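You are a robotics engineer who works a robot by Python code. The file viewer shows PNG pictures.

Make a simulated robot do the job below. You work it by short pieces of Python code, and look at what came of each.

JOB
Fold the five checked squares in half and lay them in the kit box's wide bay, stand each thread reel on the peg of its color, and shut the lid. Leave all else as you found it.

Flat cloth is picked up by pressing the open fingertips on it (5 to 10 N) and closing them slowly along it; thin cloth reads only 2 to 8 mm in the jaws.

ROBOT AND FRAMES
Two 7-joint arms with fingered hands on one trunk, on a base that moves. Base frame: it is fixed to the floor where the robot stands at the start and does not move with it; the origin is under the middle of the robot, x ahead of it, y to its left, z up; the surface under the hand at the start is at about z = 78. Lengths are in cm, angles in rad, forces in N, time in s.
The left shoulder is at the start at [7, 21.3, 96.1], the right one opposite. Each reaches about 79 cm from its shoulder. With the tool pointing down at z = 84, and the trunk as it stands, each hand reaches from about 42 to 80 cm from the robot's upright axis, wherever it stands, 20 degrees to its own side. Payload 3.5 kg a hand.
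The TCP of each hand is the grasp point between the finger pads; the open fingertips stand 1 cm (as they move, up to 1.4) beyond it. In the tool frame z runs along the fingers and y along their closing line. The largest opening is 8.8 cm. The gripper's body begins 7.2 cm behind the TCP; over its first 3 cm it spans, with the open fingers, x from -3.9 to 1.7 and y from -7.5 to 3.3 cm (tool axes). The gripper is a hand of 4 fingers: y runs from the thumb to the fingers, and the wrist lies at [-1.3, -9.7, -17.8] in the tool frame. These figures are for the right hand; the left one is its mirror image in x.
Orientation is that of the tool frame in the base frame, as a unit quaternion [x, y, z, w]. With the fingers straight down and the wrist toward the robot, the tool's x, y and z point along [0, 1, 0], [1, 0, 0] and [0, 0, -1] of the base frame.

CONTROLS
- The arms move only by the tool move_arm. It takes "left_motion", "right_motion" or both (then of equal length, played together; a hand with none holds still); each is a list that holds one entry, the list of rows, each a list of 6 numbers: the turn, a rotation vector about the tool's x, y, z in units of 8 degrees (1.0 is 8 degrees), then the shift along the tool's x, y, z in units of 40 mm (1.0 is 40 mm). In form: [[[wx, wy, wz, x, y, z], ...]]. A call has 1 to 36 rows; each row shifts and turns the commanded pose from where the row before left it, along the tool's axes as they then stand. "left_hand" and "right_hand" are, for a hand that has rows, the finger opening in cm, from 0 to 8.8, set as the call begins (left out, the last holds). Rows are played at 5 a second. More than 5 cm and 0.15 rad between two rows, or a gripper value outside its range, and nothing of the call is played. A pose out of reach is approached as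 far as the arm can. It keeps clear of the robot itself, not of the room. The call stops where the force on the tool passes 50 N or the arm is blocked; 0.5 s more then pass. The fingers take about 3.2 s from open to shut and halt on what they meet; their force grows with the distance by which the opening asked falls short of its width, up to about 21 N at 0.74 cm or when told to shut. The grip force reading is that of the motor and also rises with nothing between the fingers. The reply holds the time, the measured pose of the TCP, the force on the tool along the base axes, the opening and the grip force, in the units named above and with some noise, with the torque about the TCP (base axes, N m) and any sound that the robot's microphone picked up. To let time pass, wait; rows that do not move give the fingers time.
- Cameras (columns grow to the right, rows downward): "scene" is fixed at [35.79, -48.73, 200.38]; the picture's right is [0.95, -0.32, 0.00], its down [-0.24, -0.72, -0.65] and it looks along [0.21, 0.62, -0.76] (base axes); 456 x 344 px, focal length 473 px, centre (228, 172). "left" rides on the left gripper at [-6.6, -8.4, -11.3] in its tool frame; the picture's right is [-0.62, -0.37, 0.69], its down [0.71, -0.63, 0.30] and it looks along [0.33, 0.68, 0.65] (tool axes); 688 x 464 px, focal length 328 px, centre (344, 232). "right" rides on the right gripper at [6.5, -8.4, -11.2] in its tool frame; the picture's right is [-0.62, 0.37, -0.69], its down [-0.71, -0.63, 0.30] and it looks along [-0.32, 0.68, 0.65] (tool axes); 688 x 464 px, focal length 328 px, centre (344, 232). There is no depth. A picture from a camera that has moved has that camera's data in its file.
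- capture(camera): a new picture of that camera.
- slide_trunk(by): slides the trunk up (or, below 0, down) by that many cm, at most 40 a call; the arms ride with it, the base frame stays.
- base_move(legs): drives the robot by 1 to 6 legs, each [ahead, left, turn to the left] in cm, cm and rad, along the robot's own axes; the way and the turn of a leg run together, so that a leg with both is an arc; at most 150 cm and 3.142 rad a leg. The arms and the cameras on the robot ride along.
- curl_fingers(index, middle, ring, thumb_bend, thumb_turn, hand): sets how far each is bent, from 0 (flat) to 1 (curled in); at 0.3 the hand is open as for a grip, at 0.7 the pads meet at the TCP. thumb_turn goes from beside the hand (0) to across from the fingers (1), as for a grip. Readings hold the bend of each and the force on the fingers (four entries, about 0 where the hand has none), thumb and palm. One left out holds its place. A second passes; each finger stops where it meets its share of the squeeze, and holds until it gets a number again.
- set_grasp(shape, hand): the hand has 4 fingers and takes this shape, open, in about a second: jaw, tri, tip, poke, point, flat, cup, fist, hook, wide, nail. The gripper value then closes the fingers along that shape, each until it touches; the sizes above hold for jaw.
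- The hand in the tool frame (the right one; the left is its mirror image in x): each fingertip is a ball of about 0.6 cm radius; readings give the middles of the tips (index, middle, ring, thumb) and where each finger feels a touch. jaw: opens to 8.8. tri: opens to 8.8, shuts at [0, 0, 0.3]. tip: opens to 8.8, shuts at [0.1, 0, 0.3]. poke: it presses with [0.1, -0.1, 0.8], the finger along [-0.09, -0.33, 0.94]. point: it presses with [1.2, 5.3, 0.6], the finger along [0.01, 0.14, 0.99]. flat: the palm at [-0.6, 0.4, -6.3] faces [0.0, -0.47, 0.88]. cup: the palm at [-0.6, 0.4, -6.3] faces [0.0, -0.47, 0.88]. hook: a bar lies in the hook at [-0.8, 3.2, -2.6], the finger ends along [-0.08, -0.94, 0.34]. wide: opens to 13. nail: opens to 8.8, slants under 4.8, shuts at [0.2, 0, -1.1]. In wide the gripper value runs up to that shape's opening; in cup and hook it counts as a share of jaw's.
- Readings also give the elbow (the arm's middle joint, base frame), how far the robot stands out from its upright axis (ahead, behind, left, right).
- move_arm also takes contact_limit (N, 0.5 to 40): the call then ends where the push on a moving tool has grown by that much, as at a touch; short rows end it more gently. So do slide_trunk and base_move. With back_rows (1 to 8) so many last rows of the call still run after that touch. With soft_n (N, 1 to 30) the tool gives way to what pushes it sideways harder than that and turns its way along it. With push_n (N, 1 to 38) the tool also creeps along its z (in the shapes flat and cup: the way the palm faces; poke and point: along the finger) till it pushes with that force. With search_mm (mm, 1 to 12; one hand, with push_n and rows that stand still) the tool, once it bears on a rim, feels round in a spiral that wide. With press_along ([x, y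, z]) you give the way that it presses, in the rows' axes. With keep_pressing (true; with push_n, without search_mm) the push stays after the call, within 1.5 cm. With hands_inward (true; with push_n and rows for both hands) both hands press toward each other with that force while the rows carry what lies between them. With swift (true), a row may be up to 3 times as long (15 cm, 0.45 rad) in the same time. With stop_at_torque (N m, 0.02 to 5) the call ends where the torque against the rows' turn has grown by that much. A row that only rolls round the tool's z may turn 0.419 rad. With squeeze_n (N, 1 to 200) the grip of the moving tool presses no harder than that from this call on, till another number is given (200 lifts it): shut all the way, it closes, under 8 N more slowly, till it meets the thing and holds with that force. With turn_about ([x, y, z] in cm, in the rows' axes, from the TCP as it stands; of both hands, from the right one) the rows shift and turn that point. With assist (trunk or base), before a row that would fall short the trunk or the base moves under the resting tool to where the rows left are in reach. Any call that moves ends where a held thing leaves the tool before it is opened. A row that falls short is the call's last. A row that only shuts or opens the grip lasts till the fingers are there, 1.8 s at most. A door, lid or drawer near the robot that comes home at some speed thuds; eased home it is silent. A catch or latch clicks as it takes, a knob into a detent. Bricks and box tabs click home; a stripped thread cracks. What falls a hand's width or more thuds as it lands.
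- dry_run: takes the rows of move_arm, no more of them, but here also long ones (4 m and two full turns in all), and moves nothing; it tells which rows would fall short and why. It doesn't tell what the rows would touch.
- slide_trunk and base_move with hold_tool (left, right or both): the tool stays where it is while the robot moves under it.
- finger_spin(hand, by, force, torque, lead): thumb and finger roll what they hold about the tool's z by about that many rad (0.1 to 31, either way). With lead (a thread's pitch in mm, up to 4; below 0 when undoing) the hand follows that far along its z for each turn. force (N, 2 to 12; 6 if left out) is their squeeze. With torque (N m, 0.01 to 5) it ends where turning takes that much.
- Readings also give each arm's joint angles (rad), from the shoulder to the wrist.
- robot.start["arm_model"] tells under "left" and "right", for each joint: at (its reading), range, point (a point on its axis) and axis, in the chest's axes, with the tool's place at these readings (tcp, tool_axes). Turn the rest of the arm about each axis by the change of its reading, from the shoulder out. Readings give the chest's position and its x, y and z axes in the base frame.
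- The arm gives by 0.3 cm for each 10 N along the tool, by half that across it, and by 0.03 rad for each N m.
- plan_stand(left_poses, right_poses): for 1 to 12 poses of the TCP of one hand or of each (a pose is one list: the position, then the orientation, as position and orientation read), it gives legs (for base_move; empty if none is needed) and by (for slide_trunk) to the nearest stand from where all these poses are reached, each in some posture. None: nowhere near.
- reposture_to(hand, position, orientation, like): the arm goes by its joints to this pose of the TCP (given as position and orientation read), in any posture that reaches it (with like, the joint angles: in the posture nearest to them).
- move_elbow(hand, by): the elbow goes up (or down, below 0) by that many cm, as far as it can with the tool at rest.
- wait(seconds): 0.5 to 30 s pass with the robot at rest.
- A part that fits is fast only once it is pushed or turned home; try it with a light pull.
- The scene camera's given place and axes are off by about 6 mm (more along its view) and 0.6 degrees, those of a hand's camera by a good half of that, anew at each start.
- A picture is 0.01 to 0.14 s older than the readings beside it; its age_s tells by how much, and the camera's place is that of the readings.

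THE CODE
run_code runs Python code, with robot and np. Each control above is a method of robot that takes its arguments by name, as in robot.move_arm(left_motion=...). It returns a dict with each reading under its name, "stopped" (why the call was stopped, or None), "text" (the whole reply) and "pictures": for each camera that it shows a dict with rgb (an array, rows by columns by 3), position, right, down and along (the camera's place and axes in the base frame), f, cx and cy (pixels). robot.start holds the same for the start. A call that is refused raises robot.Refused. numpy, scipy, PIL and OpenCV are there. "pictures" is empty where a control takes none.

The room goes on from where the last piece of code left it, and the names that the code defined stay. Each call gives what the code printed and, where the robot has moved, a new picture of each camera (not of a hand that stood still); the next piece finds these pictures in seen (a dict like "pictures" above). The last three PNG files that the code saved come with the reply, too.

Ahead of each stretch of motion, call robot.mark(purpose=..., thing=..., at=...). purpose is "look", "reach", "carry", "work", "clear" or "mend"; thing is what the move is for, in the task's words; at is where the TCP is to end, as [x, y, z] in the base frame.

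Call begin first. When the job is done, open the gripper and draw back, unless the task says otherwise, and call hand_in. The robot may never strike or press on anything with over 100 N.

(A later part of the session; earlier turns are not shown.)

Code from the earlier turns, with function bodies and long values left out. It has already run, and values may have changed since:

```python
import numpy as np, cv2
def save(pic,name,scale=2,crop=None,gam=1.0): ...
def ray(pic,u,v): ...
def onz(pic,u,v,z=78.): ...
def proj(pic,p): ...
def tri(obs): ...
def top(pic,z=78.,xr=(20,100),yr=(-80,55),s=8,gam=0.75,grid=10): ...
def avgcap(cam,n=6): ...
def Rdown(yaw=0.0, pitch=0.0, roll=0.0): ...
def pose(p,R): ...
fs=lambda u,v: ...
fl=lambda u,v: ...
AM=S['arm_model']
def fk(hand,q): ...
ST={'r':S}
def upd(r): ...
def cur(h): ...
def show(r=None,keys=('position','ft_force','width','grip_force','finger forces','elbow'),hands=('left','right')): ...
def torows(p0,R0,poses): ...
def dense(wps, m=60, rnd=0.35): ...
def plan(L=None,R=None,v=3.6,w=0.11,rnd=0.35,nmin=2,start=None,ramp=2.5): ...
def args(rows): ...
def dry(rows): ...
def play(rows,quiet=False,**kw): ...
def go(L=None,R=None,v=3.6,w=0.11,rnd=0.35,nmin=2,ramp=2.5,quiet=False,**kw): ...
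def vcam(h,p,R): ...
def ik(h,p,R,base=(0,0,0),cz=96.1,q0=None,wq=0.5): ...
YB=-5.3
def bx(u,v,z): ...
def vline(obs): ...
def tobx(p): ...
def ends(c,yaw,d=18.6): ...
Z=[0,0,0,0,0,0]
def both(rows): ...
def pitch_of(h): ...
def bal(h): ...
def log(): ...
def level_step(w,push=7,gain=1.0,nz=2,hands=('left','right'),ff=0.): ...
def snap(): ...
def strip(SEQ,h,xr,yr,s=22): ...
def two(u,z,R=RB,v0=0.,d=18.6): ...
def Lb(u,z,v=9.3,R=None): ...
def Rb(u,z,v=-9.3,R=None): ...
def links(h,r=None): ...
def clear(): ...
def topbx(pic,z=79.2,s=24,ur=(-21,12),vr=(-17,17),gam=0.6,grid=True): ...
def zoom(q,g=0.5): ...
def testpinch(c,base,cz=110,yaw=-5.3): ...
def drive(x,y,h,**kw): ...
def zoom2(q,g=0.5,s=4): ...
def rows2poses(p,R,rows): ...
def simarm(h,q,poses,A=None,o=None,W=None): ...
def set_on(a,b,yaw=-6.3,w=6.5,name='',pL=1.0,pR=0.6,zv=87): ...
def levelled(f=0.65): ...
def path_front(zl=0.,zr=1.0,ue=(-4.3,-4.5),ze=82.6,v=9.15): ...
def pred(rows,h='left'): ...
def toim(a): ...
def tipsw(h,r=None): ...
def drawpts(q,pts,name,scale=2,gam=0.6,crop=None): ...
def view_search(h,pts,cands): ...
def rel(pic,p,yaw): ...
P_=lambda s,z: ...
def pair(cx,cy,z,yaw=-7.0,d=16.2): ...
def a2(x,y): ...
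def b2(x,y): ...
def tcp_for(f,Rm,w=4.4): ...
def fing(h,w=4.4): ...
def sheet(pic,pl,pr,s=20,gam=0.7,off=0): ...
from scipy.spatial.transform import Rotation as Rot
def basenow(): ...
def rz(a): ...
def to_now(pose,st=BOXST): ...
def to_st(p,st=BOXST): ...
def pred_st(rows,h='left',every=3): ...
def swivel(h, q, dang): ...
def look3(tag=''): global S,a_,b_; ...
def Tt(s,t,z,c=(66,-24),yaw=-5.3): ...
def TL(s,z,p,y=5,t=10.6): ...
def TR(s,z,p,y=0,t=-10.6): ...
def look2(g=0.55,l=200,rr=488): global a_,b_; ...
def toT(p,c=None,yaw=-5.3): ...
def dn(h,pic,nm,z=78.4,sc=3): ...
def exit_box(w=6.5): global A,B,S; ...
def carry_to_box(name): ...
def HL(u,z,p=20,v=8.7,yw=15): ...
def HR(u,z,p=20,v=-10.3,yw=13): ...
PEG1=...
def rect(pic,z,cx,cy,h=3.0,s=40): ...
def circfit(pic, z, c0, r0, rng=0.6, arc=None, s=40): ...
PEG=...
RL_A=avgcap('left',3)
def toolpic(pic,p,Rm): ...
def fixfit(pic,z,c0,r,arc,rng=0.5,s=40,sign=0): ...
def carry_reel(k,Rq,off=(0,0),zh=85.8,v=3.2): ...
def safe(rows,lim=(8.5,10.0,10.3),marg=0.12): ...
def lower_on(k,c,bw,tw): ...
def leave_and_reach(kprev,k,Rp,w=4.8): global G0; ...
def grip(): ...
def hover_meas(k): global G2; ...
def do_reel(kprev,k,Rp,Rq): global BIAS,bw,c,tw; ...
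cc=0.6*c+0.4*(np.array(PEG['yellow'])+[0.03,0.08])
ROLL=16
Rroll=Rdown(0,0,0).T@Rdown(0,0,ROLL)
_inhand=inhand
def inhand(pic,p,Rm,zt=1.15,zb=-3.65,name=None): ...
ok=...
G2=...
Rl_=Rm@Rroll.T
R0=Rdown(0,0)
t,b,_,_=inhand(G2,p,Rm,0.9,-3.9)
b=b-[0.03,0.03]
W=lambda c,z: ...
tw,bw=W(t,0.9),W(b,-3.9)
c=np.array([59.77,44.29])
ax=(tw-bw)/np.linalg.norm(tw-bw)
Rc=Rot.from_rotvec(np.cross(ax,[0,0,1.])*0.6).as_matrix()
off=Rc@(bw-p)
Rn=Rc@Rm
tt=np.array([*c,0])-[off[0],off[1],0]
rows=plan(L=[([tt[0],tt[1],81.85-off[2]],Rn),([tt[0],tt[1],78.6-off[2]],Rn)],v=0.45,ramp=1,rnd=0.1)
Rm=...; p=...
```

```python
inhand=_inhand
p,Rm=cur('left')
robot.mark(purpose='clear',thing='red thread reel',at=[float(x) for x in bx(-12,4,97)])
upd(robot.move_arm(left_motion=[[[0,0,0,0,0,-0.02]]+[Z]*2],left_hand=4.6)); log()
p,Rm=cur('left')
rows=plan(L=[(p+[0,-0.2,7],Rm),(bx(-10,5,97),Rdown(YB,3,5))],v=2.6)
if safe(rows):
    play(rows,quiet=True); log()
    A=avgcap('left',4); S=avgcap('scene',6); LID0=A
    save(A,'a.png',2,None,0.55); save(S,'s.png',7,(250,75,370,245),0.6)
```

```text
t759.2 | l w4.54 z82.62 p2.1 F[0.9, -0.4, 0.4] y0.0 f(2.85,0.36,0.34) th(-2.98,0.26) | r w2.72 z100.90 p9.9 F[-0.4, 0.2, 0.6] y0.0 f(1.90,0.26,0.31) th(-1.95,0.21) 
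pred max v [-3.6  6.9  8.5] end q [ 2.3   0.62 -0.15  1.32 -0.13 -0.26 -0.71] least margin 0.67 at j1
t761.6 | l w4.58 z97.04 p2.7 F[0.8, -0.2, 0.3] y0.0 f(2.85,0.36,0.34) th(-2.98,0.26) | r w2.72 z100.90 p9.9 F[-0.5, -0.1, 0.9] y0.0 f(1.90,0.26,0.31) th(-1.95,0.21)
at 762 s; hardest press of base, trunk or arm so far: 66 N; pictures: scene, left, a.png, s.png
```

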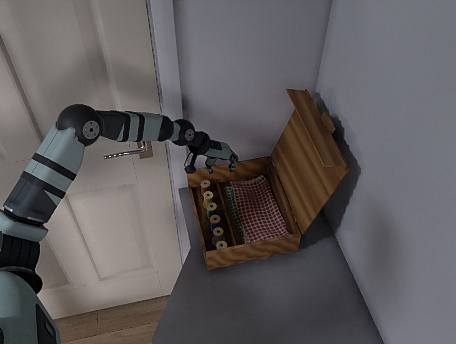

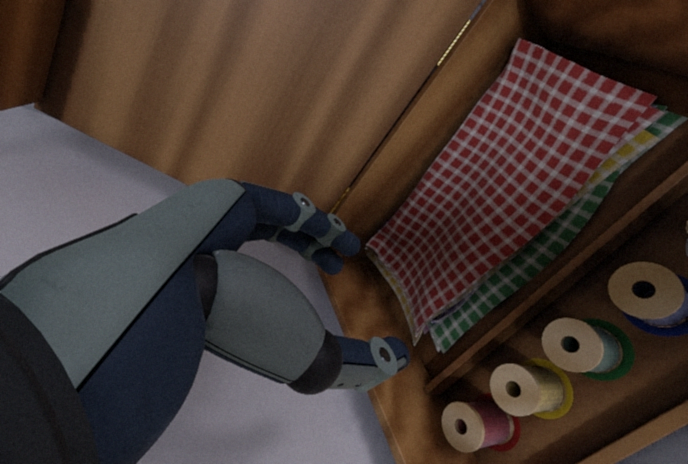

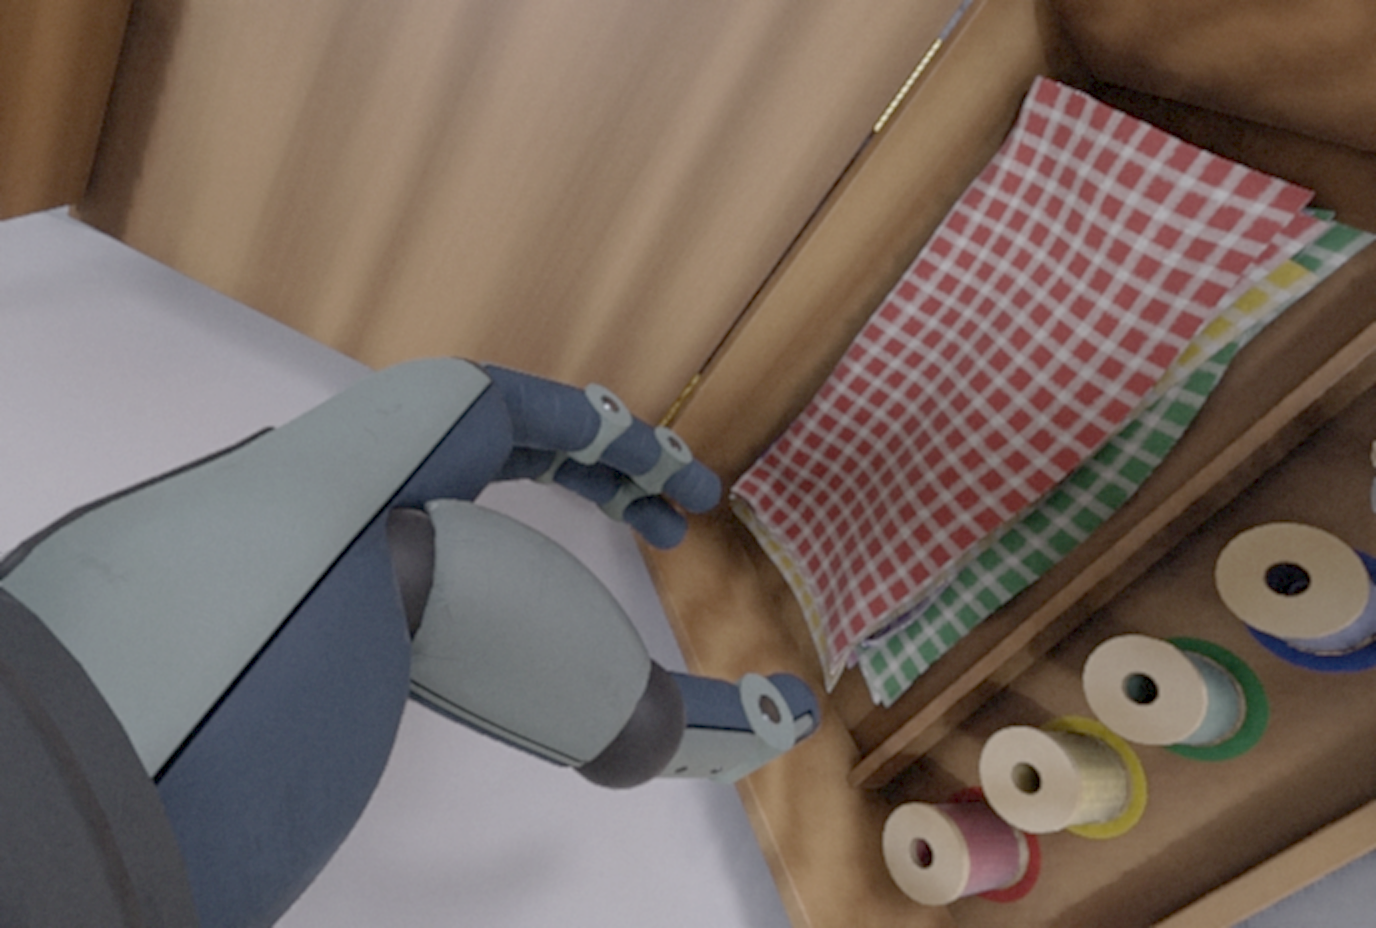

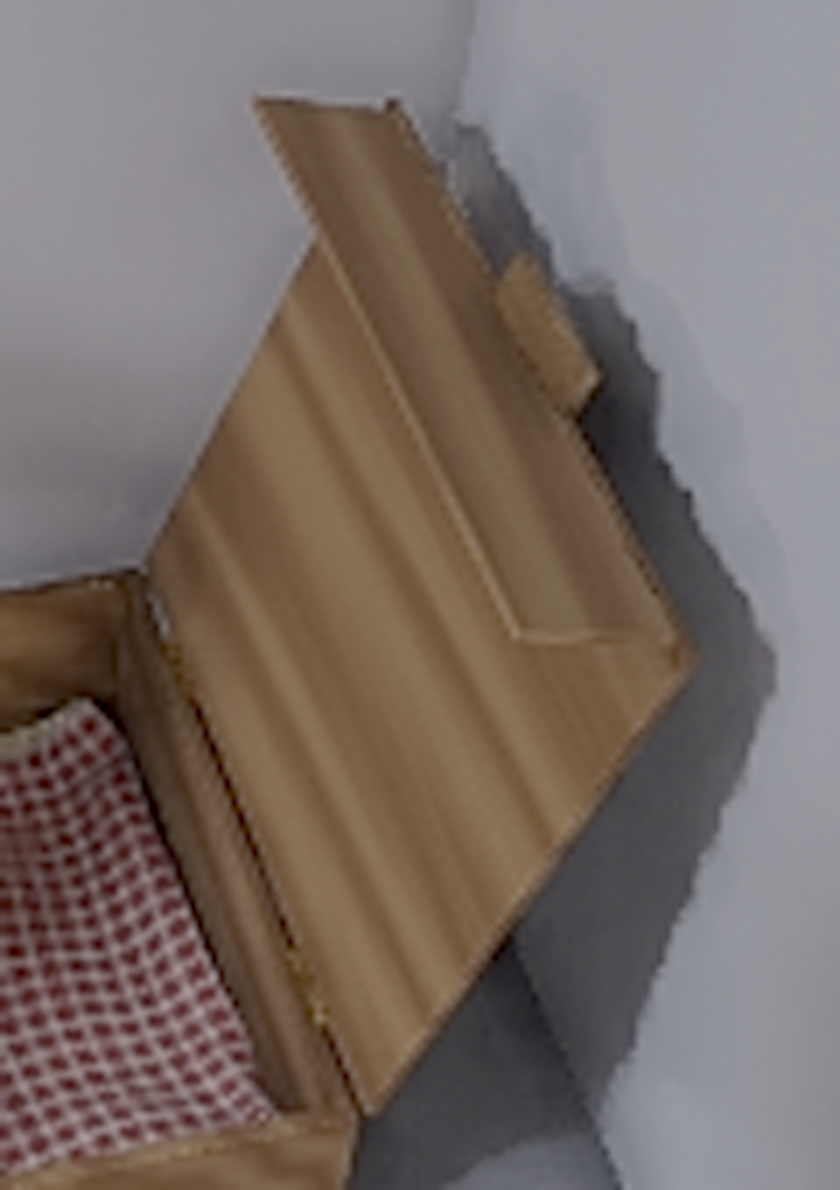

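```python
eu=bx(1,0,0)-bx(0,0,0); ev=bx(0,1,0)-bx(0,0,0)
def onv(pic,u,v,vv):
    o=np.array(pic['position']); d=np.array(pic['along'])+(u-pic['cx'])/pic['f']*np.array(pic['right'])+(v-pic['cy'])/pic['f']*np.array(pic['down'])
    t=(vv-(o-bx(0,0,0))@ev)/(d@ev); p=o+t*d; return np.round([(p-bx(0,0,0))@eu,p[2]],2)
sp=lambda X,Y:(250+X/7,75+Y/7)
for nm,XY,vv in [('hinge R',(368,1115),-15.6),('hinge L',(145,570),15.6),('top R',(695,655),-15.6),('top L',(395,100),15.6),('flap R',(517,636),-15.6),('flap L',(255,100),15.6),('tab tl',(522,255),3.5),('tab tr',(600,378),-3.5),('tab bl',(495,297),3.5),('tab br',(572,418),-3.5)]:
    print(nm,onv(S,*sp(*XY),vv))
# the same from the left camera (earlier pictures)
print('RL_A flap R',onv(RL_A,0,62/1.5,-15.6),'top R',onv(RL_A,78/1.5,48/1.5,-15.6),'hinge R',onv(RL_A,455/1.5,288/1.5,-15.6))
print('PEG1 hinge R',onv(PEG1,447,84,-15.6))
print('LID0 top L',onv(LID0,68/2,205/2,15.6))
print('hinge brass',tri([(LID0,908/2,85/2),(PEG1,402,141)]))
p,e=tri([(LID0,908/2,85/2),(PEG1,402,141)]); print(tobx(p),p[2])
```

```text
hinge R [ 9.22 86.02]
hinge L [ 9.05 85.86]
top R [ 18.02 112.37]
top L [ 17.89 112.32]
flap R [ 10.9  115.25]
flap L [ 11.74 113.49]
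tab tl [ 18.51 114.31]
tab tr [ 18.93 114.27]
tab bl [ 17.73 112.28]
tab br [ 18.16 112.35]
RL_A flap R [  9.84 115.26] top R [ 17.98 113.82] hinge R [ 9.89 86.62]
PEG1 hinge R [10.   86.62]
LID0 top L [ 18.59 114.17]
hinge brass (array([79.62, 21.52, 87.64]), array([0.02, 0.02]))
[ 8.5 -9.1] 87.64
at 762 s; hardest press of base, trunk or arm so far: 66 N; pictures: none, as the robot has not moved
```

```python
HU,HZ,RHO=9.0,86.95,29.6
def tabpose(th,pitch,v=0.,rho=None,n=0.,roll=0):
    a=np.radians(th); rho=rho or RHO
    u=HU-rho*np.cos(a)+n*np.sin(a); z=HZ+rho*np.sin(a)+n*np.cos(a)
    Rm=Rdown(YB,pitch,roll); return (bx(u,v,z)-Rm@np.array([0,0,0.3]),Rm)
def pit(th): return float(np.interp(th,[0,45,75,90,109],[68,45,27,21,20]))
q0=np.array(ST['r']['left_joint angles'])
for st,cz,ths in [((12,4,0),117.1,(109,100,90,75,60,45,30,15,0)),((13,6,0),117.1,(109,90,60,45)),((-3,4,0),117.1,(60,45,30,15,0))]:
    print(st,cz); q=np.array([2.0,0.3,0,0.8,0,-0.5,0])
    for th in ths:
        p,Rm=tabpose(th,pit(th))
        q,e,pts=ik('left',p,Rm,st,cz,q0=[q[0],0.25,0,q[3],0,q[5],q[6]],wq=np.array([0.1,0.5,0.5,0.1,0.3,0.1,0.1]))
        print('  ',th,q.round(2),'err %.2f'%e,'v',[float(tobx(pts[i])[1]) for i in (3,4,5)],'elbow',pts[3].round(0),'wrist',pts[5].round(0))
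```

```text
(12, 4, 0) 117.1
   109 [ 2.07  0.16  0.05  0.61 -0.12 -0.49 -0.16] err 0.00 v [-4.0, 0.7, 1.3] elbow [ 46.  30. 129.] wrist [ 75.  32. 129.]
   100 [ 2.34  0.2   0.05  1.06 -0.08 -0.3  -0.23] err 0.00 v [-3.2, 0.8, 1.3] elbow [ 42.  31. 135.] wrist [ 71.  33. 130.]
   90 [ 2.54  0.25  0.02  1.39 -0.06 -0.16 -0.29] err 0.00 v [-2.2, 0.9, 1.3] elbow [ 38.  32. 139.] wrist [ 66.  33. 130.]
   75 [ 2.79  0.34 -0.05  1.86 -0.1   0.16 -0.4 ] err 0.00 v [-0.0, 1.7, 1.3] elbow [ 31.  35. 142.] wrist [ 57.  34. 127.]
   60 [ 2.93  0.49 -0.21  2.24 -0.28  0.53 -0.69] err 0.00 v [4.1, 3.6, 1.3] elbow [ 27.  40. 142.] wrist [ 48.  35. 122.]
   45 [ 2.81  0.84 -0.46  2.5  -0.96  0.72 -1.59] err 0.00 v [12.5, 6.0, 1.3] elbow [ 28.  48. 134.] wrist [ 41.  36. 114.]
   30 [ 2.19  1.26 -0.25  2.51 -1.47  0.39 -2.34] err 0.46 v [17.9, 3.8, 1.8] elbow [ 27.  54. 120.] wrist [ 36.  37. 105.]
   15 [ 2.49  1.93 -0.48  2.34 -1.07 -0.   -2.53] err 0.00 v [15.5, 1.3, 1.3] elbow [ 14.  52. 106.] wrist [32. 36. 95.]
   0 [ 2.62  2.24 -0.6   1.96 -1.04 -0.36 -2.46] err 0.00 v [10.4, -0.3, 1.3] elbow [12. 47. 99.] wrist [31. 36. 85.]
(13, 6, 0) 117.1
   109 [ 2.16  0.13  0.05  0.78 -0.09 -0.41 -0.16] err 0.00 v [-2.9, 0.8, 1.3] elbow [ 46.  31. 131.] wrist [ 75.  32. 129.]
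   90 [ 2.58  0.21  0.04  1.47 -0.04 -0.12 -0.26] err 0.00 v [-1.2, 1.0, 1.3] elbow [ 38.  33. 140.] wrist [ 66.  33. 130.]
   60 [ 2.94  0.45 -0.17  2.31 -0.25  0.59 -0.64] err 0.00 v [5.0, 3.6, 1.3] elbow [ 28.  40. 142.] wrist [ 48.  35. 122.]
   45 [ 2.79  0.87 -0.4   2.51 -0.93  0.74 -1.6 ] err 0.99 v [15.0, 7.3, 2.3] elbow [ 29.  50. 133.] wrist [ 42.  37. 114.]
(-3, 4, 0) 117.1
   60 [ 2.49  0.34 -0.03  1.6  -0.24  0.33 -0.42] err 0.00 v [-0.8, 2.2, 1.3] elbow [ 23.  35. 138.] wrist [ 48.  35. 122.]
   45 [ 2.47  0.48 -0.13  1.92 -0.59  0.72 -0.81] err 0.00 v [3.2, 4.7, 1.3] elbow [ 23.  39. 136.] wrist [ 41.  36. 114.]
   30 [ 2.12  0.71 -0.07  1.99 -1.26  0.81 -1.55] err 0.00 v [8.8, 6.5, 1.3] elbow [ 25.  45. 126.] wrist [ 35.  36. 105.]
   15 [ 1.45  0.99  0.53  1.85 -1.47  0.52 -2.02] err 0.00 v [12.8, 4.5, 1.3] elbow [ 21.  49. 113.] wrist [32. 36. 95.]
   0 [ 0.75  0.9   1.2   1.46 -1.47  0.21 -2.03] err 0.00 v [10.2, 2.6, 1.3] elbow [ 17.  47. 102.] wrist [31. 36. 85.]
at 762 s; hardest press of base, trunk or arm so far: 66 N; pictures: none, as the robot has not moved
```

```python
r=ST['r']; X,Y,H=r['robot x, y, heading']; A_rel=rz(-H)@np.array(r['chest axes']).T; o_rel=rz(-H)@(np.array(r['chest position'])-[X,Y,0]); print(o_rel)
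rg=np.array(AM['left']['range'])
def simst(q,poses,st,cz):
    o=np.array([st[0],st[1],0])+rz(st[2])@np.array([o_rel[0],o_rel[1],cz]); return simarm('left',q,poses,rz(st[2])@A_rel,o)
def interp(a,b,n):
    from scipy.spatial.transform import Slerp
    sl=Slerp([0,1],Rot.from_matrix(np.array([a[1],b[1]]))); return [(a[0]+(b[0]-a[0])*k/n,sl(k/n).as_matrix()) for k in range(1,n+1)]
def rep(tag,o):
    v=np.array([[tobx(p[i])[1] for i in (3,4,5)] for q,p in o]); Q=np.array([q for q,p in o]); m=np.minimum(Q-rg[:,0],rg[:,1]-Q).min(0)
    print('  ',tag,'maxv',v.max(0),'end',Q[-1].round(2),'marg %.2f j%d'%(m.min(),m.argmin()+1),'elbow',o[-1][1][3].round(0)); return Q[-1]
def pit(th): return float(np.interp(th,[0,45,75,90,109],[62,40,25,21,20]))
for st1,st2,cz,thm in [((12,2,0),(-5,-6,0),124,65),((12,2,0),(-8,-2,0),124,62),((12,2,0),(-8,-2,0),117,62),((11,2,0),(-5,2,0),125,65),((12,0,0),(12,0,0),126,65),((12,2,0),(-4,-12,0),122,58)]:
    print(st1,st2,cz)
    view=(bx(8,0,122),Rdown(YB,20))
    q=rep('up',simst(q0,interp(cur('left'),to_now(view,st1),12),(X,Y,H),cz))
    q=rep('in',simst(q,interp(view,tabpose(109,20),5),st1,cz))
    q=rep('arc1',simst(q,[tabpose(t,pit(t)) for t in np.linspace(109,thm,12)],st1,cz))
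    o=[]
    for k in range(1,9):
        s=tuple(np.array(st1)+(np.array(st2)-st1)*k/8); o+=simst(q,[tabpose(thm,pit(thm))],s,cz); q=o[-1][0]
    rep('back',o)
    q=rep('arc2',simst(q,[tabpose(t,pit(t)) for t in np.linspace(thm,0,18)],st2,cz))
```

```text
[  0.56095552  -0.23775809 117.17      ]
(12, 2, 0) (-5, -6, 0) 124
   up maxv [-5.4  2.2  3.4] end [ 2.55  0.39  0.12  1.44  0.05 -0.15 -0.44] marg 0.42 j1 elbow [ 27.  23. 145.]
   in maxv [-1.2  0.8  1.3] end [ 2.01  0.27  0.23  0.73 -0.01 -0.33 -0.39] marg 0.51 j1 elbow [ 46.  30. 134.]
   arc1 maxv [5.8 3.5 1.3] end [ 2.76  0.65 -0.11  2.11 -0.18  0.47 -0.77] marg 0.20 j1 elbow [ 31.  41. 145.]
   back maxv [4.6 3.3 1.3] end [ 2.18  0.57  0.13  1.13 -0.25 -0.02 -0.6 ] marg 0.26 j1 elbow [ 24.  31. 136.]
   arc2 maxv [2.4 5.  1.3] end [ 0.64  0.83  1.26  0.84 -1.32  0.11 -1.49] marg 0.15 j5 elbow [ 15.  35. 106.]
(12, 2, 0) (-8, -2, 0) 124
   up maxv [-5.4  2.2  3.4] end [ 2.55  0.39  0.12  1.44  0.05 -0.15 -0.44] marg 0.42 j1 elbow [ 27.  23. 145.]
   in maxv [-1.2  0.8  1.3] end [ 2.01  0.27  0.23  0.73 -0.01 -0.33 -0.39] marg 0.51 j1 elbow [ 46.  30. 134.]
   arc1 maxv [6.9 4.  1.3] end [ 2.78  0.7  -0.15  2.17 -0.24  0.52 -0.86] marg 0.19 j1 elbow [ 30.  42. 144.]
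   back maxv [5.8 3.7 1.3] end [ 2.14  0.51  0.18  1.13 -0.21  0.06 -0.58] marg 0.26 j1 elbow [ 23.  33. 136.]
   arc2 maxv [3.6 5.8 1.3] end [ 0.78  0.72  1.02  0.8  -1.33  0.3  -1.46] marg 0.14 j5 elbow [ 15.  37. 106.]
(12, 2, 0) (-8, -2, 0) 117
   up maxv [-6.2  1.8  3.4] end [ 2.62  0.34  0.12  1.31  0.06 -0.34 -0.4 ] marg 0.35 j1 elbow [ 26.  22. 140.]
   in maxv [-2.6  0.3  1.3] end [ 2.07  0.23  0.21  0.59  0.   -0.52 -0.36] marg 0.44 j1 elbow [ 46.  29. 128.]
   arc1 maxv [14.8  3.6  1.3] end [ 2.69  1.26  0.69  2.13  0.65  0.4  -0.96] marg 0.16 j1 elbow [ 26.  50. 126.]
   back maxv [13.4  3.4  1.3] end [ 2.13  0.71  0.77  1.1   0.23 -0.05 -0.99] marg 0.35 j1 elbow [ 21.  37. 128.]
   arc2 maxv [8.6 4.3 1.3] end [ 1.05  0.93  0.88  1.26 -1.32  0.34 -1.65] marg 0.15 j5 elbow [ 15.  41. 106.]
(11, 2, 0) (-5, 2, 0) 125
   up maxv [-5.3  2.3  3.4] end [ 2.5   0.39  0.14  1.39  0.04 -0.14 -0.45] marg 0.47 j1 elbow [ 28.  23. 145.]
   in maxv [-1.4  0.8  1.3] end [ 1.93  0.25  0.25  0.6  -0.02 -0.38 -0.39] marg 0.56 j1 elbow [ 46.  30. 132.]
   arc1 maxv [5.7 3.6 1.3] end [ 2.7   0.65 -0.08  2.07 -0.19  0.48 -0.78] marg 0.27 j1 elbow [ 31.  41. 145.]
   back maxv [5.  3.4 1.3] end [ 2.22  0.45  0.18  1.3  -0.13  0.16 -0.54] marg 0.33 j1 elbow [ 25.  35. 139.]
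   arc2 maxv [9.1 6.3 1.3] end [ 0.63  0.76  1.3   1.05 -1.32  0.17 -1.77] marg 0.14 j5 elbow [ 15.  41. 106.]
(12, 0, 0) (12, 0, 0) 126
   up maxv [-5.2  2.5  3.6] end [ 2.52  0.44  0.1   1.44  0.01 -0.12 -0.49] marg 0.45 j1 elbow [ 27.  24. 146.]
   in maxv [-1.9  0.8  1.3] end [ 1.96  0.31  0.24  0.7  -0.05 -0.33 -0.42] marg 0.55 j1 elbow [ 47.  29. 134.]
   arc1 maxv [5.3 3.7 1.3] end [ 2.72  0.71 -0.15  2.08 -0.25  0.45 -0.87] marg 0.25 j1 elbow [ 31.  41. 145.]
   back maxv [5.3 3.7 1.3] end [ 2.72  0.71 -0.15  2.08 -0.25  0.45 -0.87] marg 0.25 j1 elbow [ 31.  41. 145.]
   arc2 maxv [14.4  5.2  1.3] end [ 2.75  2.29 -0.7   1.56 -1.08 -0.43 -2.22] marg 0.18 j4 elbow [ 13.  42. 106.]
(12, 2, 0) (-4, -12, 0) 122
   up maxv [-5.6  2.1  3.4] end [ 2.57  0.37  0.12  1.41  0.05 -0.2  -0.43] marg 0.39 j1 elbow [ 26.  22. 144.]
   in maxv [-1.6  0.6  1.3] end [ 2.04  0.26  0.22  0.71 -0.01 -0.38 -0.38] marg 0.49 j1 elbow [ 46.  30. 132.]
   arc1 maxv [6.  4.2 1.3] end [ 2.84  0.63 -0.28  2.25 -0.39  0.56 -0.9 ] marg 0.13 j1 elbow [ 29.  41. 143.]
   back maxv [4.  3.9 1.3] end [ 2.28  0.71 -0.04  1.21 -0.44  0.01 -0.67] marg 0.17 j1 elbow [ 22.  28. 134.]
   arc2 maxv [-2.   4.   1.3] end [ 0.63  0.89  1.27  0.71 -1.33  0.04 -1.31] marg 0.14 j5 elbow [ 15.  30. 105.]
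at 762 s; hardest press of base, trunk or arm so far: 66 N; pictures: none, as the robot has not moved
```

```python
ST1=(11.5,1.5,0.)
robot.mark(purpose='reach',thing='lid of the kit box',at=[float(x) for x in bx(10,0,122)])
r=upd(robot.slide_trunk(by=8)); show(r,keys=('position','elbow'))
view=(bx(10,0,122),Rdown(YB,20))
rows=plan(L=[to_now(view,ST1)],v=3.4)
if safe(rows):
    r=play(rows,left_hand=2.6,quiet=True); log(); V0=avgcap('left',3)
    if not r['stopped']:
        r=drive(*ST1); V1=avgcap('left',4); S=avgcap('scene',4)
        save(V0,'a.png',1.5,None,0.6); save(V1,'b.png',2,None,0.6)
```

```text
t 763.1 stopped: None | base [1.72, -8.79, -0.004] chest z 125.09 out [66.0, 26.0, 52.0, 56.0]
  left {'position': [62.6, 37.24, 104.96], 'elbow': [28.41, 30.01, 138.7]}
  right {'position': [49.67, -40.24, 108.81], 'elbow': [16.61, -58.3, 131.4]}
  >> ['hardest press of base, trunk or arm so far: 66 N', 'stops so far: 2']
pred max v [-5.6  2.6  4.3] end q [ 2.44  0.38  0.15  1.31  0.04 -0.18 -0.45] least margin 0.52 at j1
t766.3 | l w2.56 z122.04 p20.0 F[0.8, -0.4, 0.5] y0.0 f(1.91,0.47,0.31) th(-1.94,0.15) | r w2.72 z108.87 p9.9 F[-0.6, 0.2, 0.8] y0.0 f(1.90,0.26,0.31) th(-1.95,0.21) 
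t 768.2 stopped: None | base [11.78, 1.56, 0.001] chest z 125.09 out [74.0, 26.0, 38.0, 56.0]
  left {'position': [81.73, 30.83, 122.09], 'ft_force': [0.6, -0.7, 0.5], 'width': 2.56, 'elbow': [38.09, 33.12, 144.79]}
  right {'position': [59.59, -29.52, 108.85], 'ft_force': [-1.1, 0.1, 1.3], 'width': 2.72, 'elbow': [26.61, -47.78, 131.41]}
  >> ['hardest press of base, trunk or arm so far: 66 N', 'stops so far: 2']
at 768 s; hardest press of base, trunk or arm so far: 66 N; pictures: scene, right, left, a.png, b.png
```

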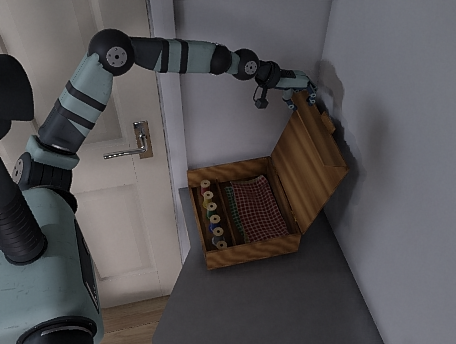

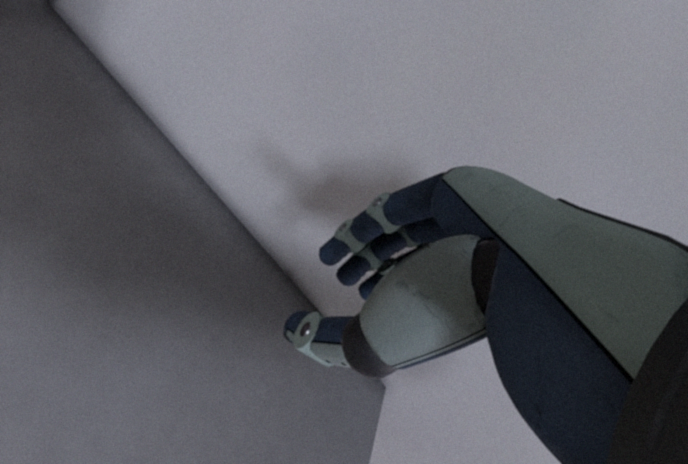

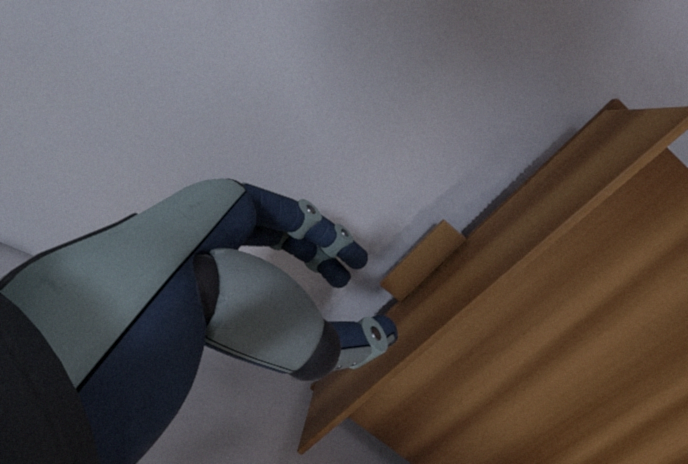

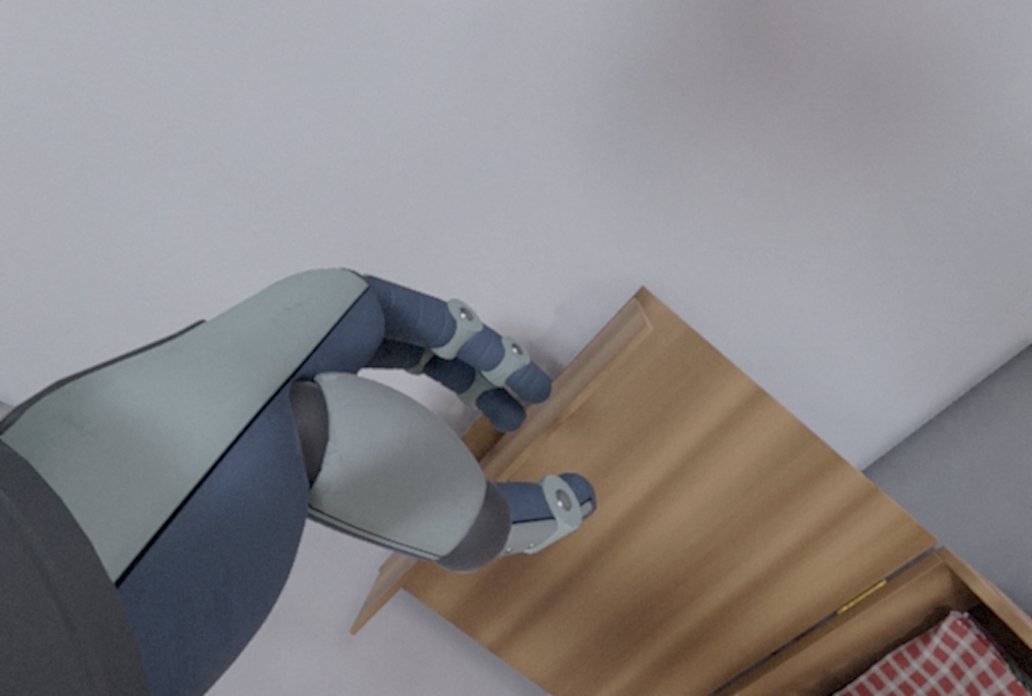

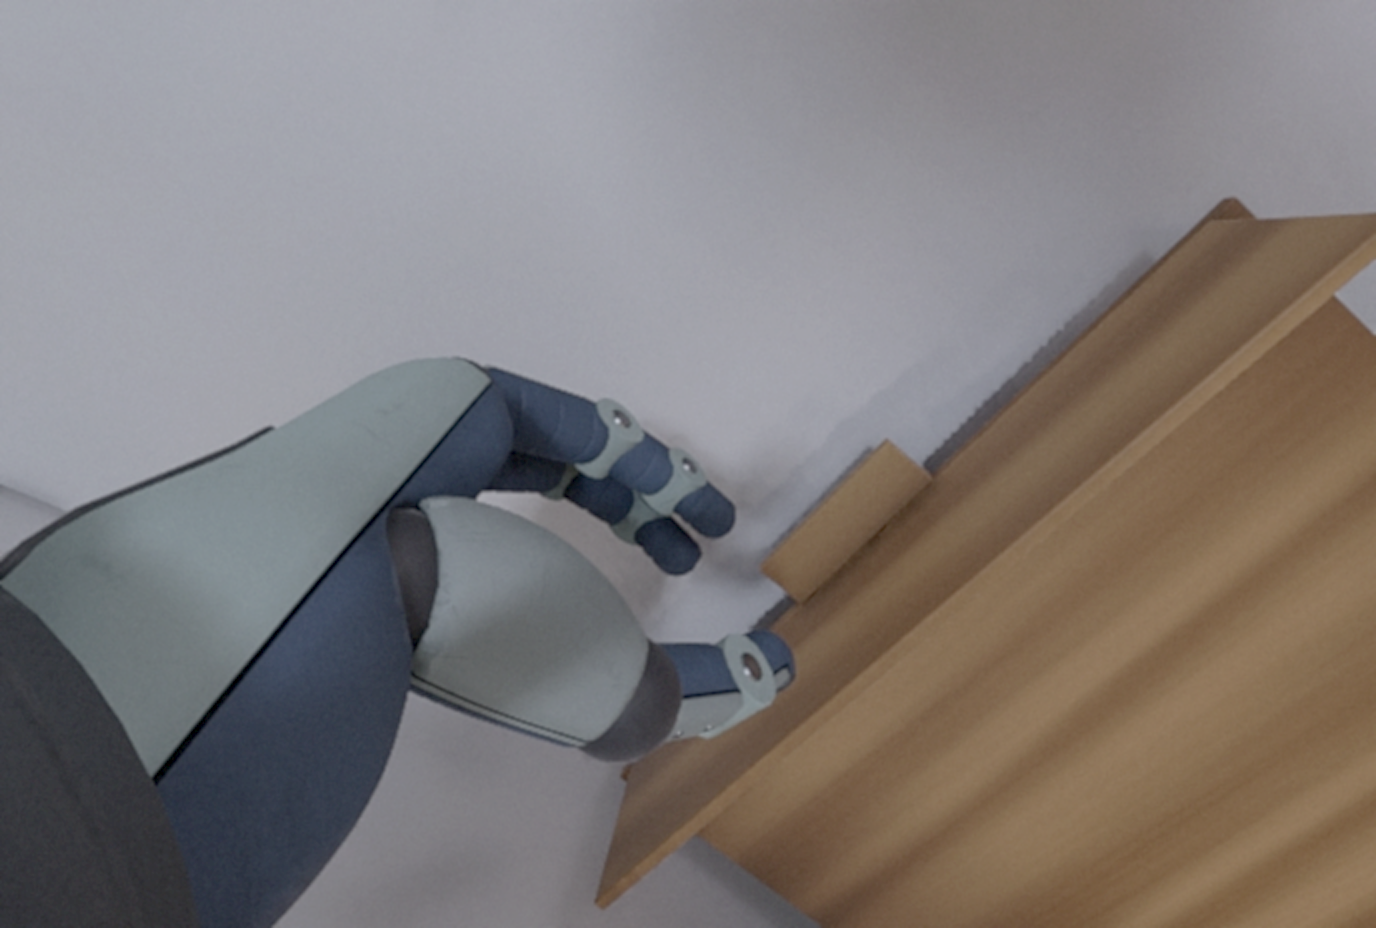

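```python
def uvz(p): d=np.array(p)-bx(0,0,0); return np.round([d@eu,d@ev,p[2]],2)
p,e=tri([(V0,643/1.5,287/1.5),(V1,1233/2,197/2),(RL_A,78/1.5,48/1.5)]); print('lid top R',uvz(p),e); TR_=uvz(p)
p,e=tri([(V0,352/1.5,633/1.5),(V1,600/2,907/2)]); print('flap L',uvz(p),e)
for w in (3.3,3.5,3.7,4.0):
    print(w,'tab tr',onv(V1,887/2,441/2,-w),'tl',onv(V1,762/2,569/2,w),'br',onv(V1,932/2,479/2,-w),'bl',onv(V1,802/2,603/2,w))
print('flap/lid junction R',onv(V1,1210/2,221/2,-15.2),'lid corner R',onv(V1,1233/2,197/2,-15.6),onv(V1,1222/2,202/2,-15.6),'L',onv(V1,622/2,776/2,15.6))
print('hinge R lid',onv(V0,937/1.5,541/1.5,-15.6),'box corner',onv(V0,943/1.5,548/1.5,-15.6))
p,e=tri([(V0,862/1.5,597/1.5),(LID0,908/2,85/2),(PEG1,402,141)]); print('brass',uvz(p),e)
print('wall/table',[uvz(onz(V0,u/1.5,v/1.5,78.05)) for u,v in [(868,468),(950,402),(1028,345)]],[uvz(onz(PEG1,u,v,78.05)) for u,v in [(460,62),(490,15)]])
save(V1,'a.png',8,(365,205,485,315),0.6)
```

```text
lid top R [ 17.25 -15.7  113.69] [0.07 0.1  0.13]
flap L [ 10.32  13.66 115.96] [0.02 0.02]
3.3 tab tr [ 20.19 114.13] tl [ 18.01 115.58] br [ 19.51 111.77] bl [ 17.24 113.65]
3.5 tab tr [ 18.71 115.18] tl [ 18.43 115.29] br [ 18.08 112.98] bl [ 17.64 113.31]
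3.7 tab tr [ 17.23 116.22] tl [ 18.84 114.99] br [ 16.65 114.18] bl [ 18.04 112.98]
4.0 tab tr [ 15.02 117.78] tl [ 19.47 114.55] br [ 14.5  115.98] bl [ 18.63 112.48]
flap/lid junction R [ 18.02 112.87] lid corner R [ 17.11 113.7 ] [ 17.72 113.34] L [ 17.31 113.48]
hinge R lid [ 7.93 90.44] box corner [ 7.05 91.28]
brass [ 8.89 -9.11 87.38] [0.15 0.1  0.08]
wall/table [array([ 22.16, -15.27,  78.05]), array([ 22.51, -24.6 ,  78.05]), array([ 22.4 , -32.12,  78.05])] [array([ 20.79, -20.81,  78.05]), array([ 22.17, -27.05,  78.05])]
at 768 s; hardest press of base, trunk or arm so far: 66 N; pictures: a.png
```

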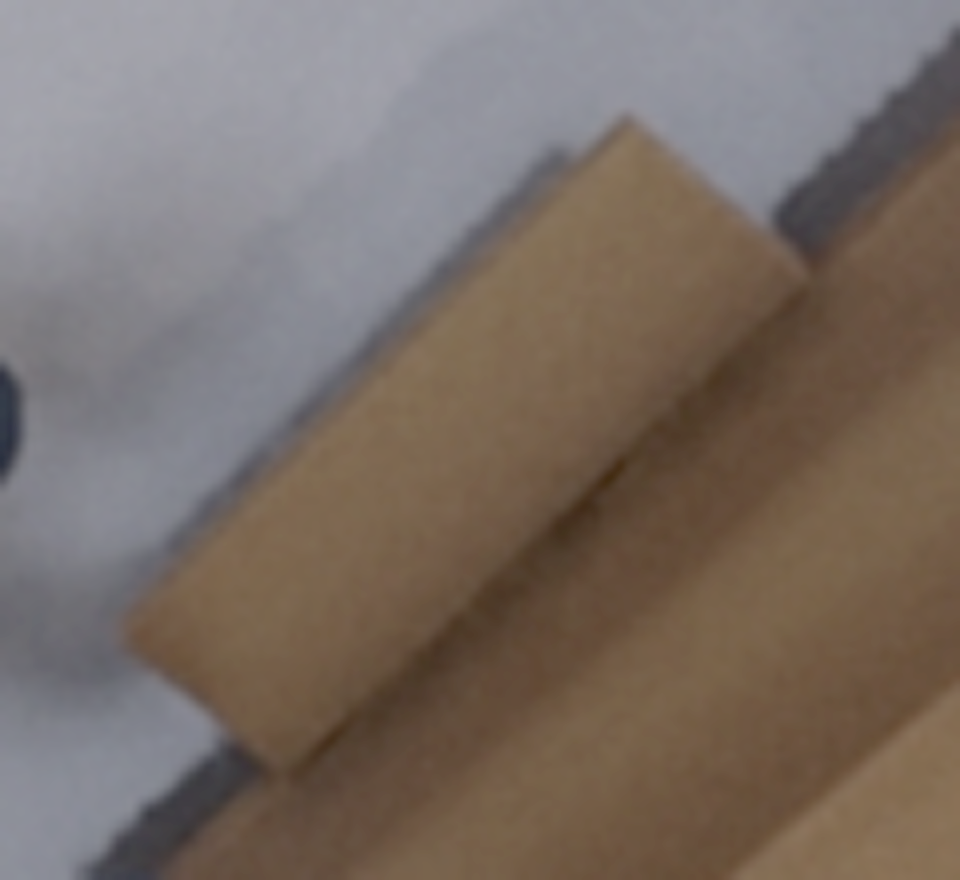

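```python
Rt=Rdown(YB,12)
hov=(bx(18.0,0,118.2),Rt)
rows=plan(L=[hov,(bx(18.2,0,114.8),Rt)],v=2)
print(robot.dry_run(**args(rows))['text'][:400])
rows=plan(L=[hov],v=1.8)
if safe(rows):
    robot.mark(purpose='reach',thing='lid of the kit box',at=[float(x) for x in bx(18.2,0,114.8)])
    r=play(rows,left_hand=2.1,contact_limit=6,quiet=True); log(); V2=avgcap('left',4)
    save(V2,'a.png',4,(280,170,500,390),0.6)
```

```text
left hand would fall short: row 7 (row 7: the arm is stretched; short by 0.5 cm and 0.0 rad; no clear posture reaches the last pose from here; it does with the base 10.0 cm ahead and 0.0 to the left; it does with the tool turned by [0.332, -0.401, 0.07] rad about the base axes; with assist the robot looks for a place from which the rows are in reach)
left fingertips at the last pose, as now bent (
left hand would fall short: row 8 (row 8: the arm is stretched; short by 0.4 cm and 0.0 rad; no clear posture reaches the last pose from here; it does with the base 10.0 cm ahead and 0.0 to the left; it does with the tool turned by [0.332, -0.401, 0.07] rad about the base axes; with assist the robot looks for a place from which the rows are in reach)
left fingertips at the last pose, as now bent (base frame): [[91.8, 28.8, 118.2], [91.9, 30.2, 118.3], [88.6, 31.9, 122.6], [88.1, 29.8, 117.6]]
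at 768 s; hardest press of base, trunk or arm so far: 66 N; pictures: scene
```

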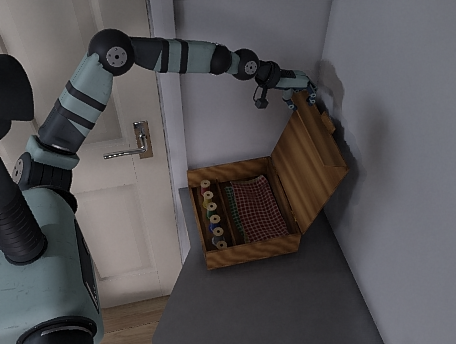

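```python
robot.mark(purpose='reach',thing='lid of the kit box',at=[float(x) for x in bx(18.2,0,114.8)])
r=drive(14.0,2.0,0.)
rows=plan(L=[hov],v=1.8)
if safe(rows):
    r=play(rows,left_hand=2.1,contact_limit=6,quiet=True); log(); V2=avgcap('left',4)
    save(V2,'a.png',4,(280,170,500,390),0.6)
```

```text
t 769.7 stopped: None | base [13.66, 1.7, 0.003] chest z 125.07 out [74.0, 26.0, 38.0, 56.0]
  left {'position': [84.25, 31.18, 121.9], 'ft_force': [0.7, -0.5, 0.5], 'width': 2.56, 'elbow': [40.49, 33.5, 144.7]}
  right {'position': [62.05, -29.16, 108.73], 'ft_force': [-0.8, 0.0, 0.8], 'width': 2.72, 'elbow': [28.89, -47.39, 131.39]}
  >> ['hardest press of base, trunk or arm so far: 66 N', 'stops so far: 2']
pred max v [-1.1  1.4  2. ] end q [ 2.09  0.24  0.2   0.73  0.05 -0.53 -0.38] least margin 0.54 at j1
t773.2 | l w2.27 z118.73 p13.1 F[-2.6, -0.1, 0.5] y0.0 f(1.63,0.32,0.24) th(-1.68,0.20) | r w2.72 z108.87 p9.9 F[-0.7, 0.0, 1.2] y0.0 f(1.90,0.26,0.31) th(-1.95,0.21) stopped in row 6 (left hand): the force on the tool changed by as much as was asked; the commanded pose now lies on the row's line, as far along as the tool got
at 773 s; hardest press of base, trunk or arm so far: 66 N; pictures: scene, right, left, a.png
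```

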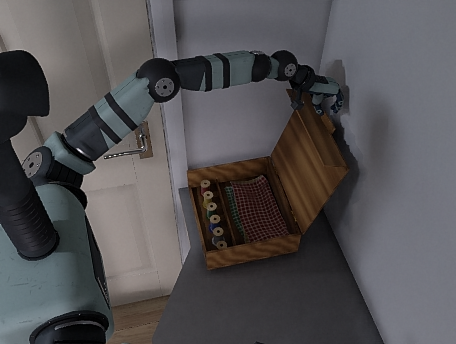

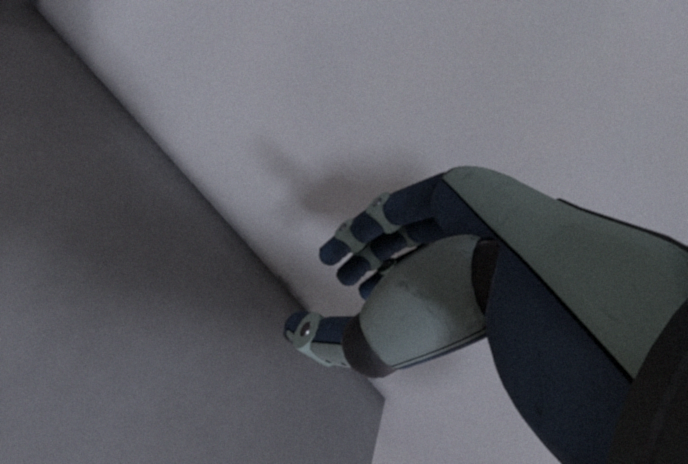

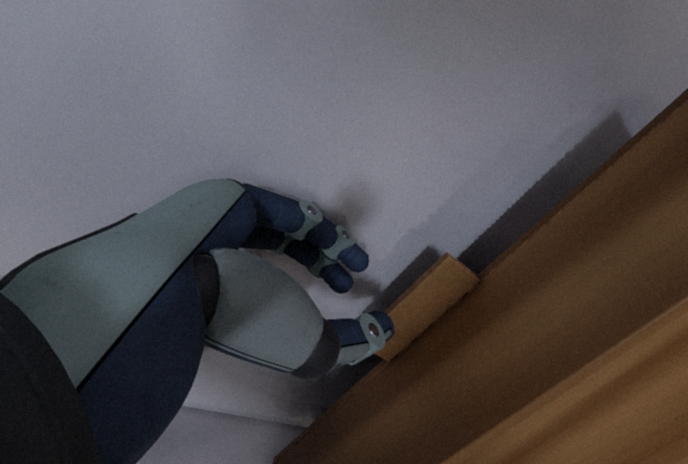

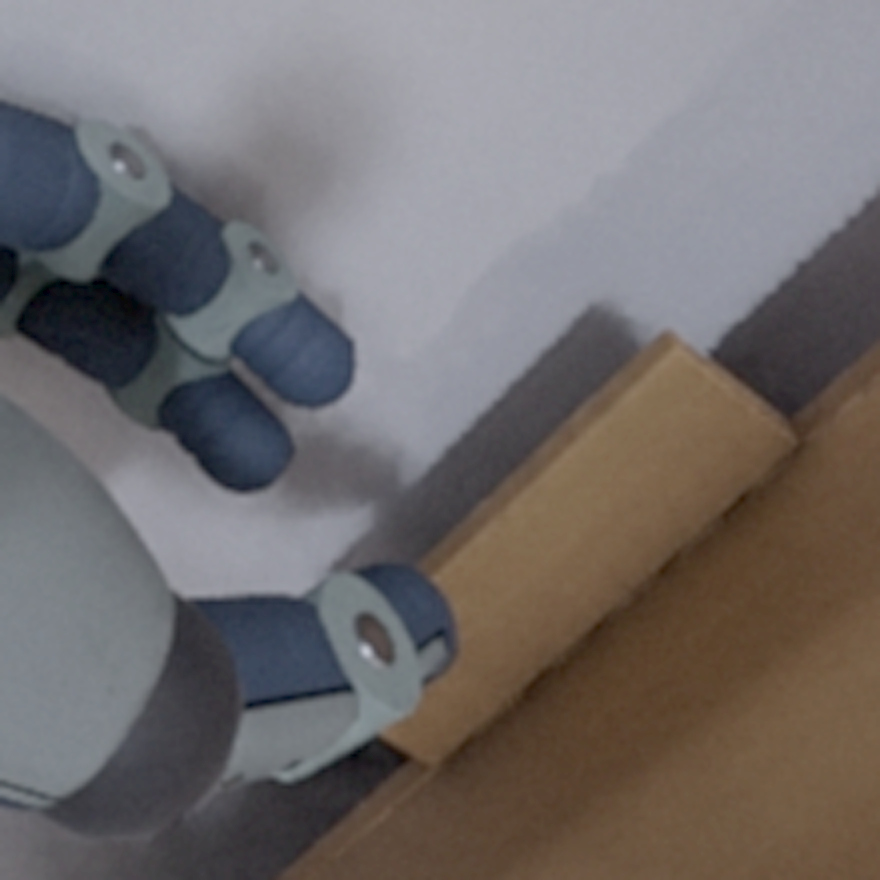

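```python
r=ST['r']; p,Rm=cur('left'); print('TCP',uvz(p),r['left_ft_force'],r['left_moment'],r['left_finger forces'],[k for k in r if k.startswith('left')])
print(r['text'][:1500])
c2=lambda X,Y:(V2,280+X/4,170+Y/4)
for nm,a,b in [('tr',(V1,887/2,441/2),c2(676,337)),('br',(V1,932/2,479/2),c2(797,437)),('bl',(V1,802/2,603/2),c2(430,766))]:
    q,e=tri([a,b]); print(nm,uvz(q),e)
print('top back',onv(V2,280+664/4,170+331/4,-3.5),onv(V2,280+676/4,170+337/4,-3.5))
print([uvz(t) for t in tipsw('left')])
```

```text
TCP [1.7210e+01 2.0000e-02 1.1873e+02] [-2.6, -0.1, 0.5] [0.01, 0.01, 0.02] [0.0, 3.3, 0.1, 0.0, 0.1, 0.0] ['left_position', 'left_orientation', 'left_ft_force', 'left_moment', 'left_width', 'left_grip_force', 'left_shape', 'left_bend', 'left_finger forces', 'left_fingertips', 'left_touch', 'left_joint angles', 'left_elbow', "left joints allow a turn about the tool's z of"]
clock: 773.2
left_position: [89.14, 29.83, 118.73]
left_orientation: [0.733, 0.671, 0.078, 0.083]
left_ft_force: [-2.6, -0.1, 0.5]
left_moment: [0.01, 0.01, 0.02]
left_width: 2.27
left_grip_force: 0.0
left_shape: tri
left_bend: [0.6, 0.61, 0.95, 0.59, 1.0]
left_finger forces: [0.0, 3.3, 0.1, 0.0, 0.1, 0.0]
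left_fingertips: [[-0.68, 1.7, 0.32], [0.61, 1.56, 0.24], [2.15, -0.65, -4.62], [0.06, -1.68, 0.2]]
left_touch: [-, [0.63, 4.49, -2.48], -, -]
left_joint angles: [2.147, 0.255, 0.188, 0.833, 0.049, -0.468, -0.379]
left_elbow: [46.4, 30.0, 138.31]
right_position: [61.75, -29.21, 108.87]
right_orientation: [0.706, 0.703, 0.062, 0.06]
right_ft_force: [-0.7, 0.0, 1.2]
right_moment: [-0.01, 0.04, -0.03]
right_width: 2.72
right_grip_force: 0.1
right_shape: jaw
right_bend: [0.58, 0.59, 0.58, 0.58, 1.0]
right_finger forces: [0.0, 0.0, 0.0, 0.0, 0.1, 0.0]
right_fingertips: [[0.47, 1.88, 0.26], [-0.95, 1.93, 0.31], [-2.32, 1.94, 0.01], [-0.06, -1.95, 0.21]]
right_joint angles: [2.433, 1.297, 0.827, 2.248, 0.981, 0.408, -0.745]
right_elbow: [28.89, -47.39, 131.39]
left joints allow a turn about the tool's z of: [0.349, -0.873]
trunk travel left (down, up): [-81.4, 2.6]
robot x, y, heading: [13.65, 1.7, 0.001]
stands out: [80.0, 26.0, 35.0, 56.0]
chest position: [14.11, 1.66, 125.08]
chest axes: [[1.0, 0.0009, -0.0024], [-0.0009, 1.0, 0.0005], [0.0024, -0.0005, 1.0]]
hardest press of base, trunk or arm so far: 66 N
stops so far: 2
stopped in row 6 (left hand): the force on the tool cha
tr [ 17.98  -3.68 115.66] [0.08 0.08]
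br [ 17.3   -3.66 113.61] [0.06 0.06]
bl [ 17.21   3.26 113.65] [0.03 0.03]
top back [ 18.88 114.9 ] [ 18.97 114.57]
[array([ 18.94,  -0.65, 118.8 ]), array([ 18.78,   0.64, 118.85]), array([ 15.52,   2.15, 123.09]), array([1.5620e+01, 7.0000e-02, 1.1816e+02])]
at 773 s; hardest press of base, trunk or arm so far: 66 N; pictures: none, as the robot has not moved
```

```python
def byF(u,z,ph,y=1.63,zz=0.28,v=-0.2):
    Rm=Rdown(YB,ph); return (bx(u,v,z)-Rm@np.array([0,y,zz]),Rm)
rows=plan(L=[byF(18.85,117.3,19),byF(19.05,115.8,19)],v=0.6,w=0.05)
if safe(rows):
    r=play(rows,contact_limit=5,quiet=True); log(); print([uvz(t) for t in tipsw('left')],r['left_finger forces'],r['left_touch'])
    V3=avgcap('left',3); save(V3,'a.png',4,(280,170,500,390),0.6)
```

```text
pred max v [-2.7  0.4  1.2] end q [ 2.13  0.3   0.2   0.98 -0.01 -0.22 -0.4 ] least margin 0.66 at j2
t775.1 | l w2.34 z115.54 p18.5 F[0.7, -0.2, 0.9] y0.0 f(1.71,0.32,0.35) th(-1.68,0.20) | r w2.72 z108.86 p9.9 F[-0.9, 0.1, 1.4] y-2.2 f(1.90,0.26,0.31) th(-1.95,0.21) 
[array([ 19.18,  -0.93, 115.78]), array([ 19.2 ,   0.53, 115.75]), array([ 15.4 ,   1.93, 119.71]), array([ 15.94,  -0.17, 114.82])] [0.0, 0.0, 0.0, 0.0, 0.4, 0.0] [None, None, None, [-0.28, -2.0, 1.04]]
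at 775 s; hardest press of base, trunk or arm so far: 66 N; pictures: scene, left, a.png
```

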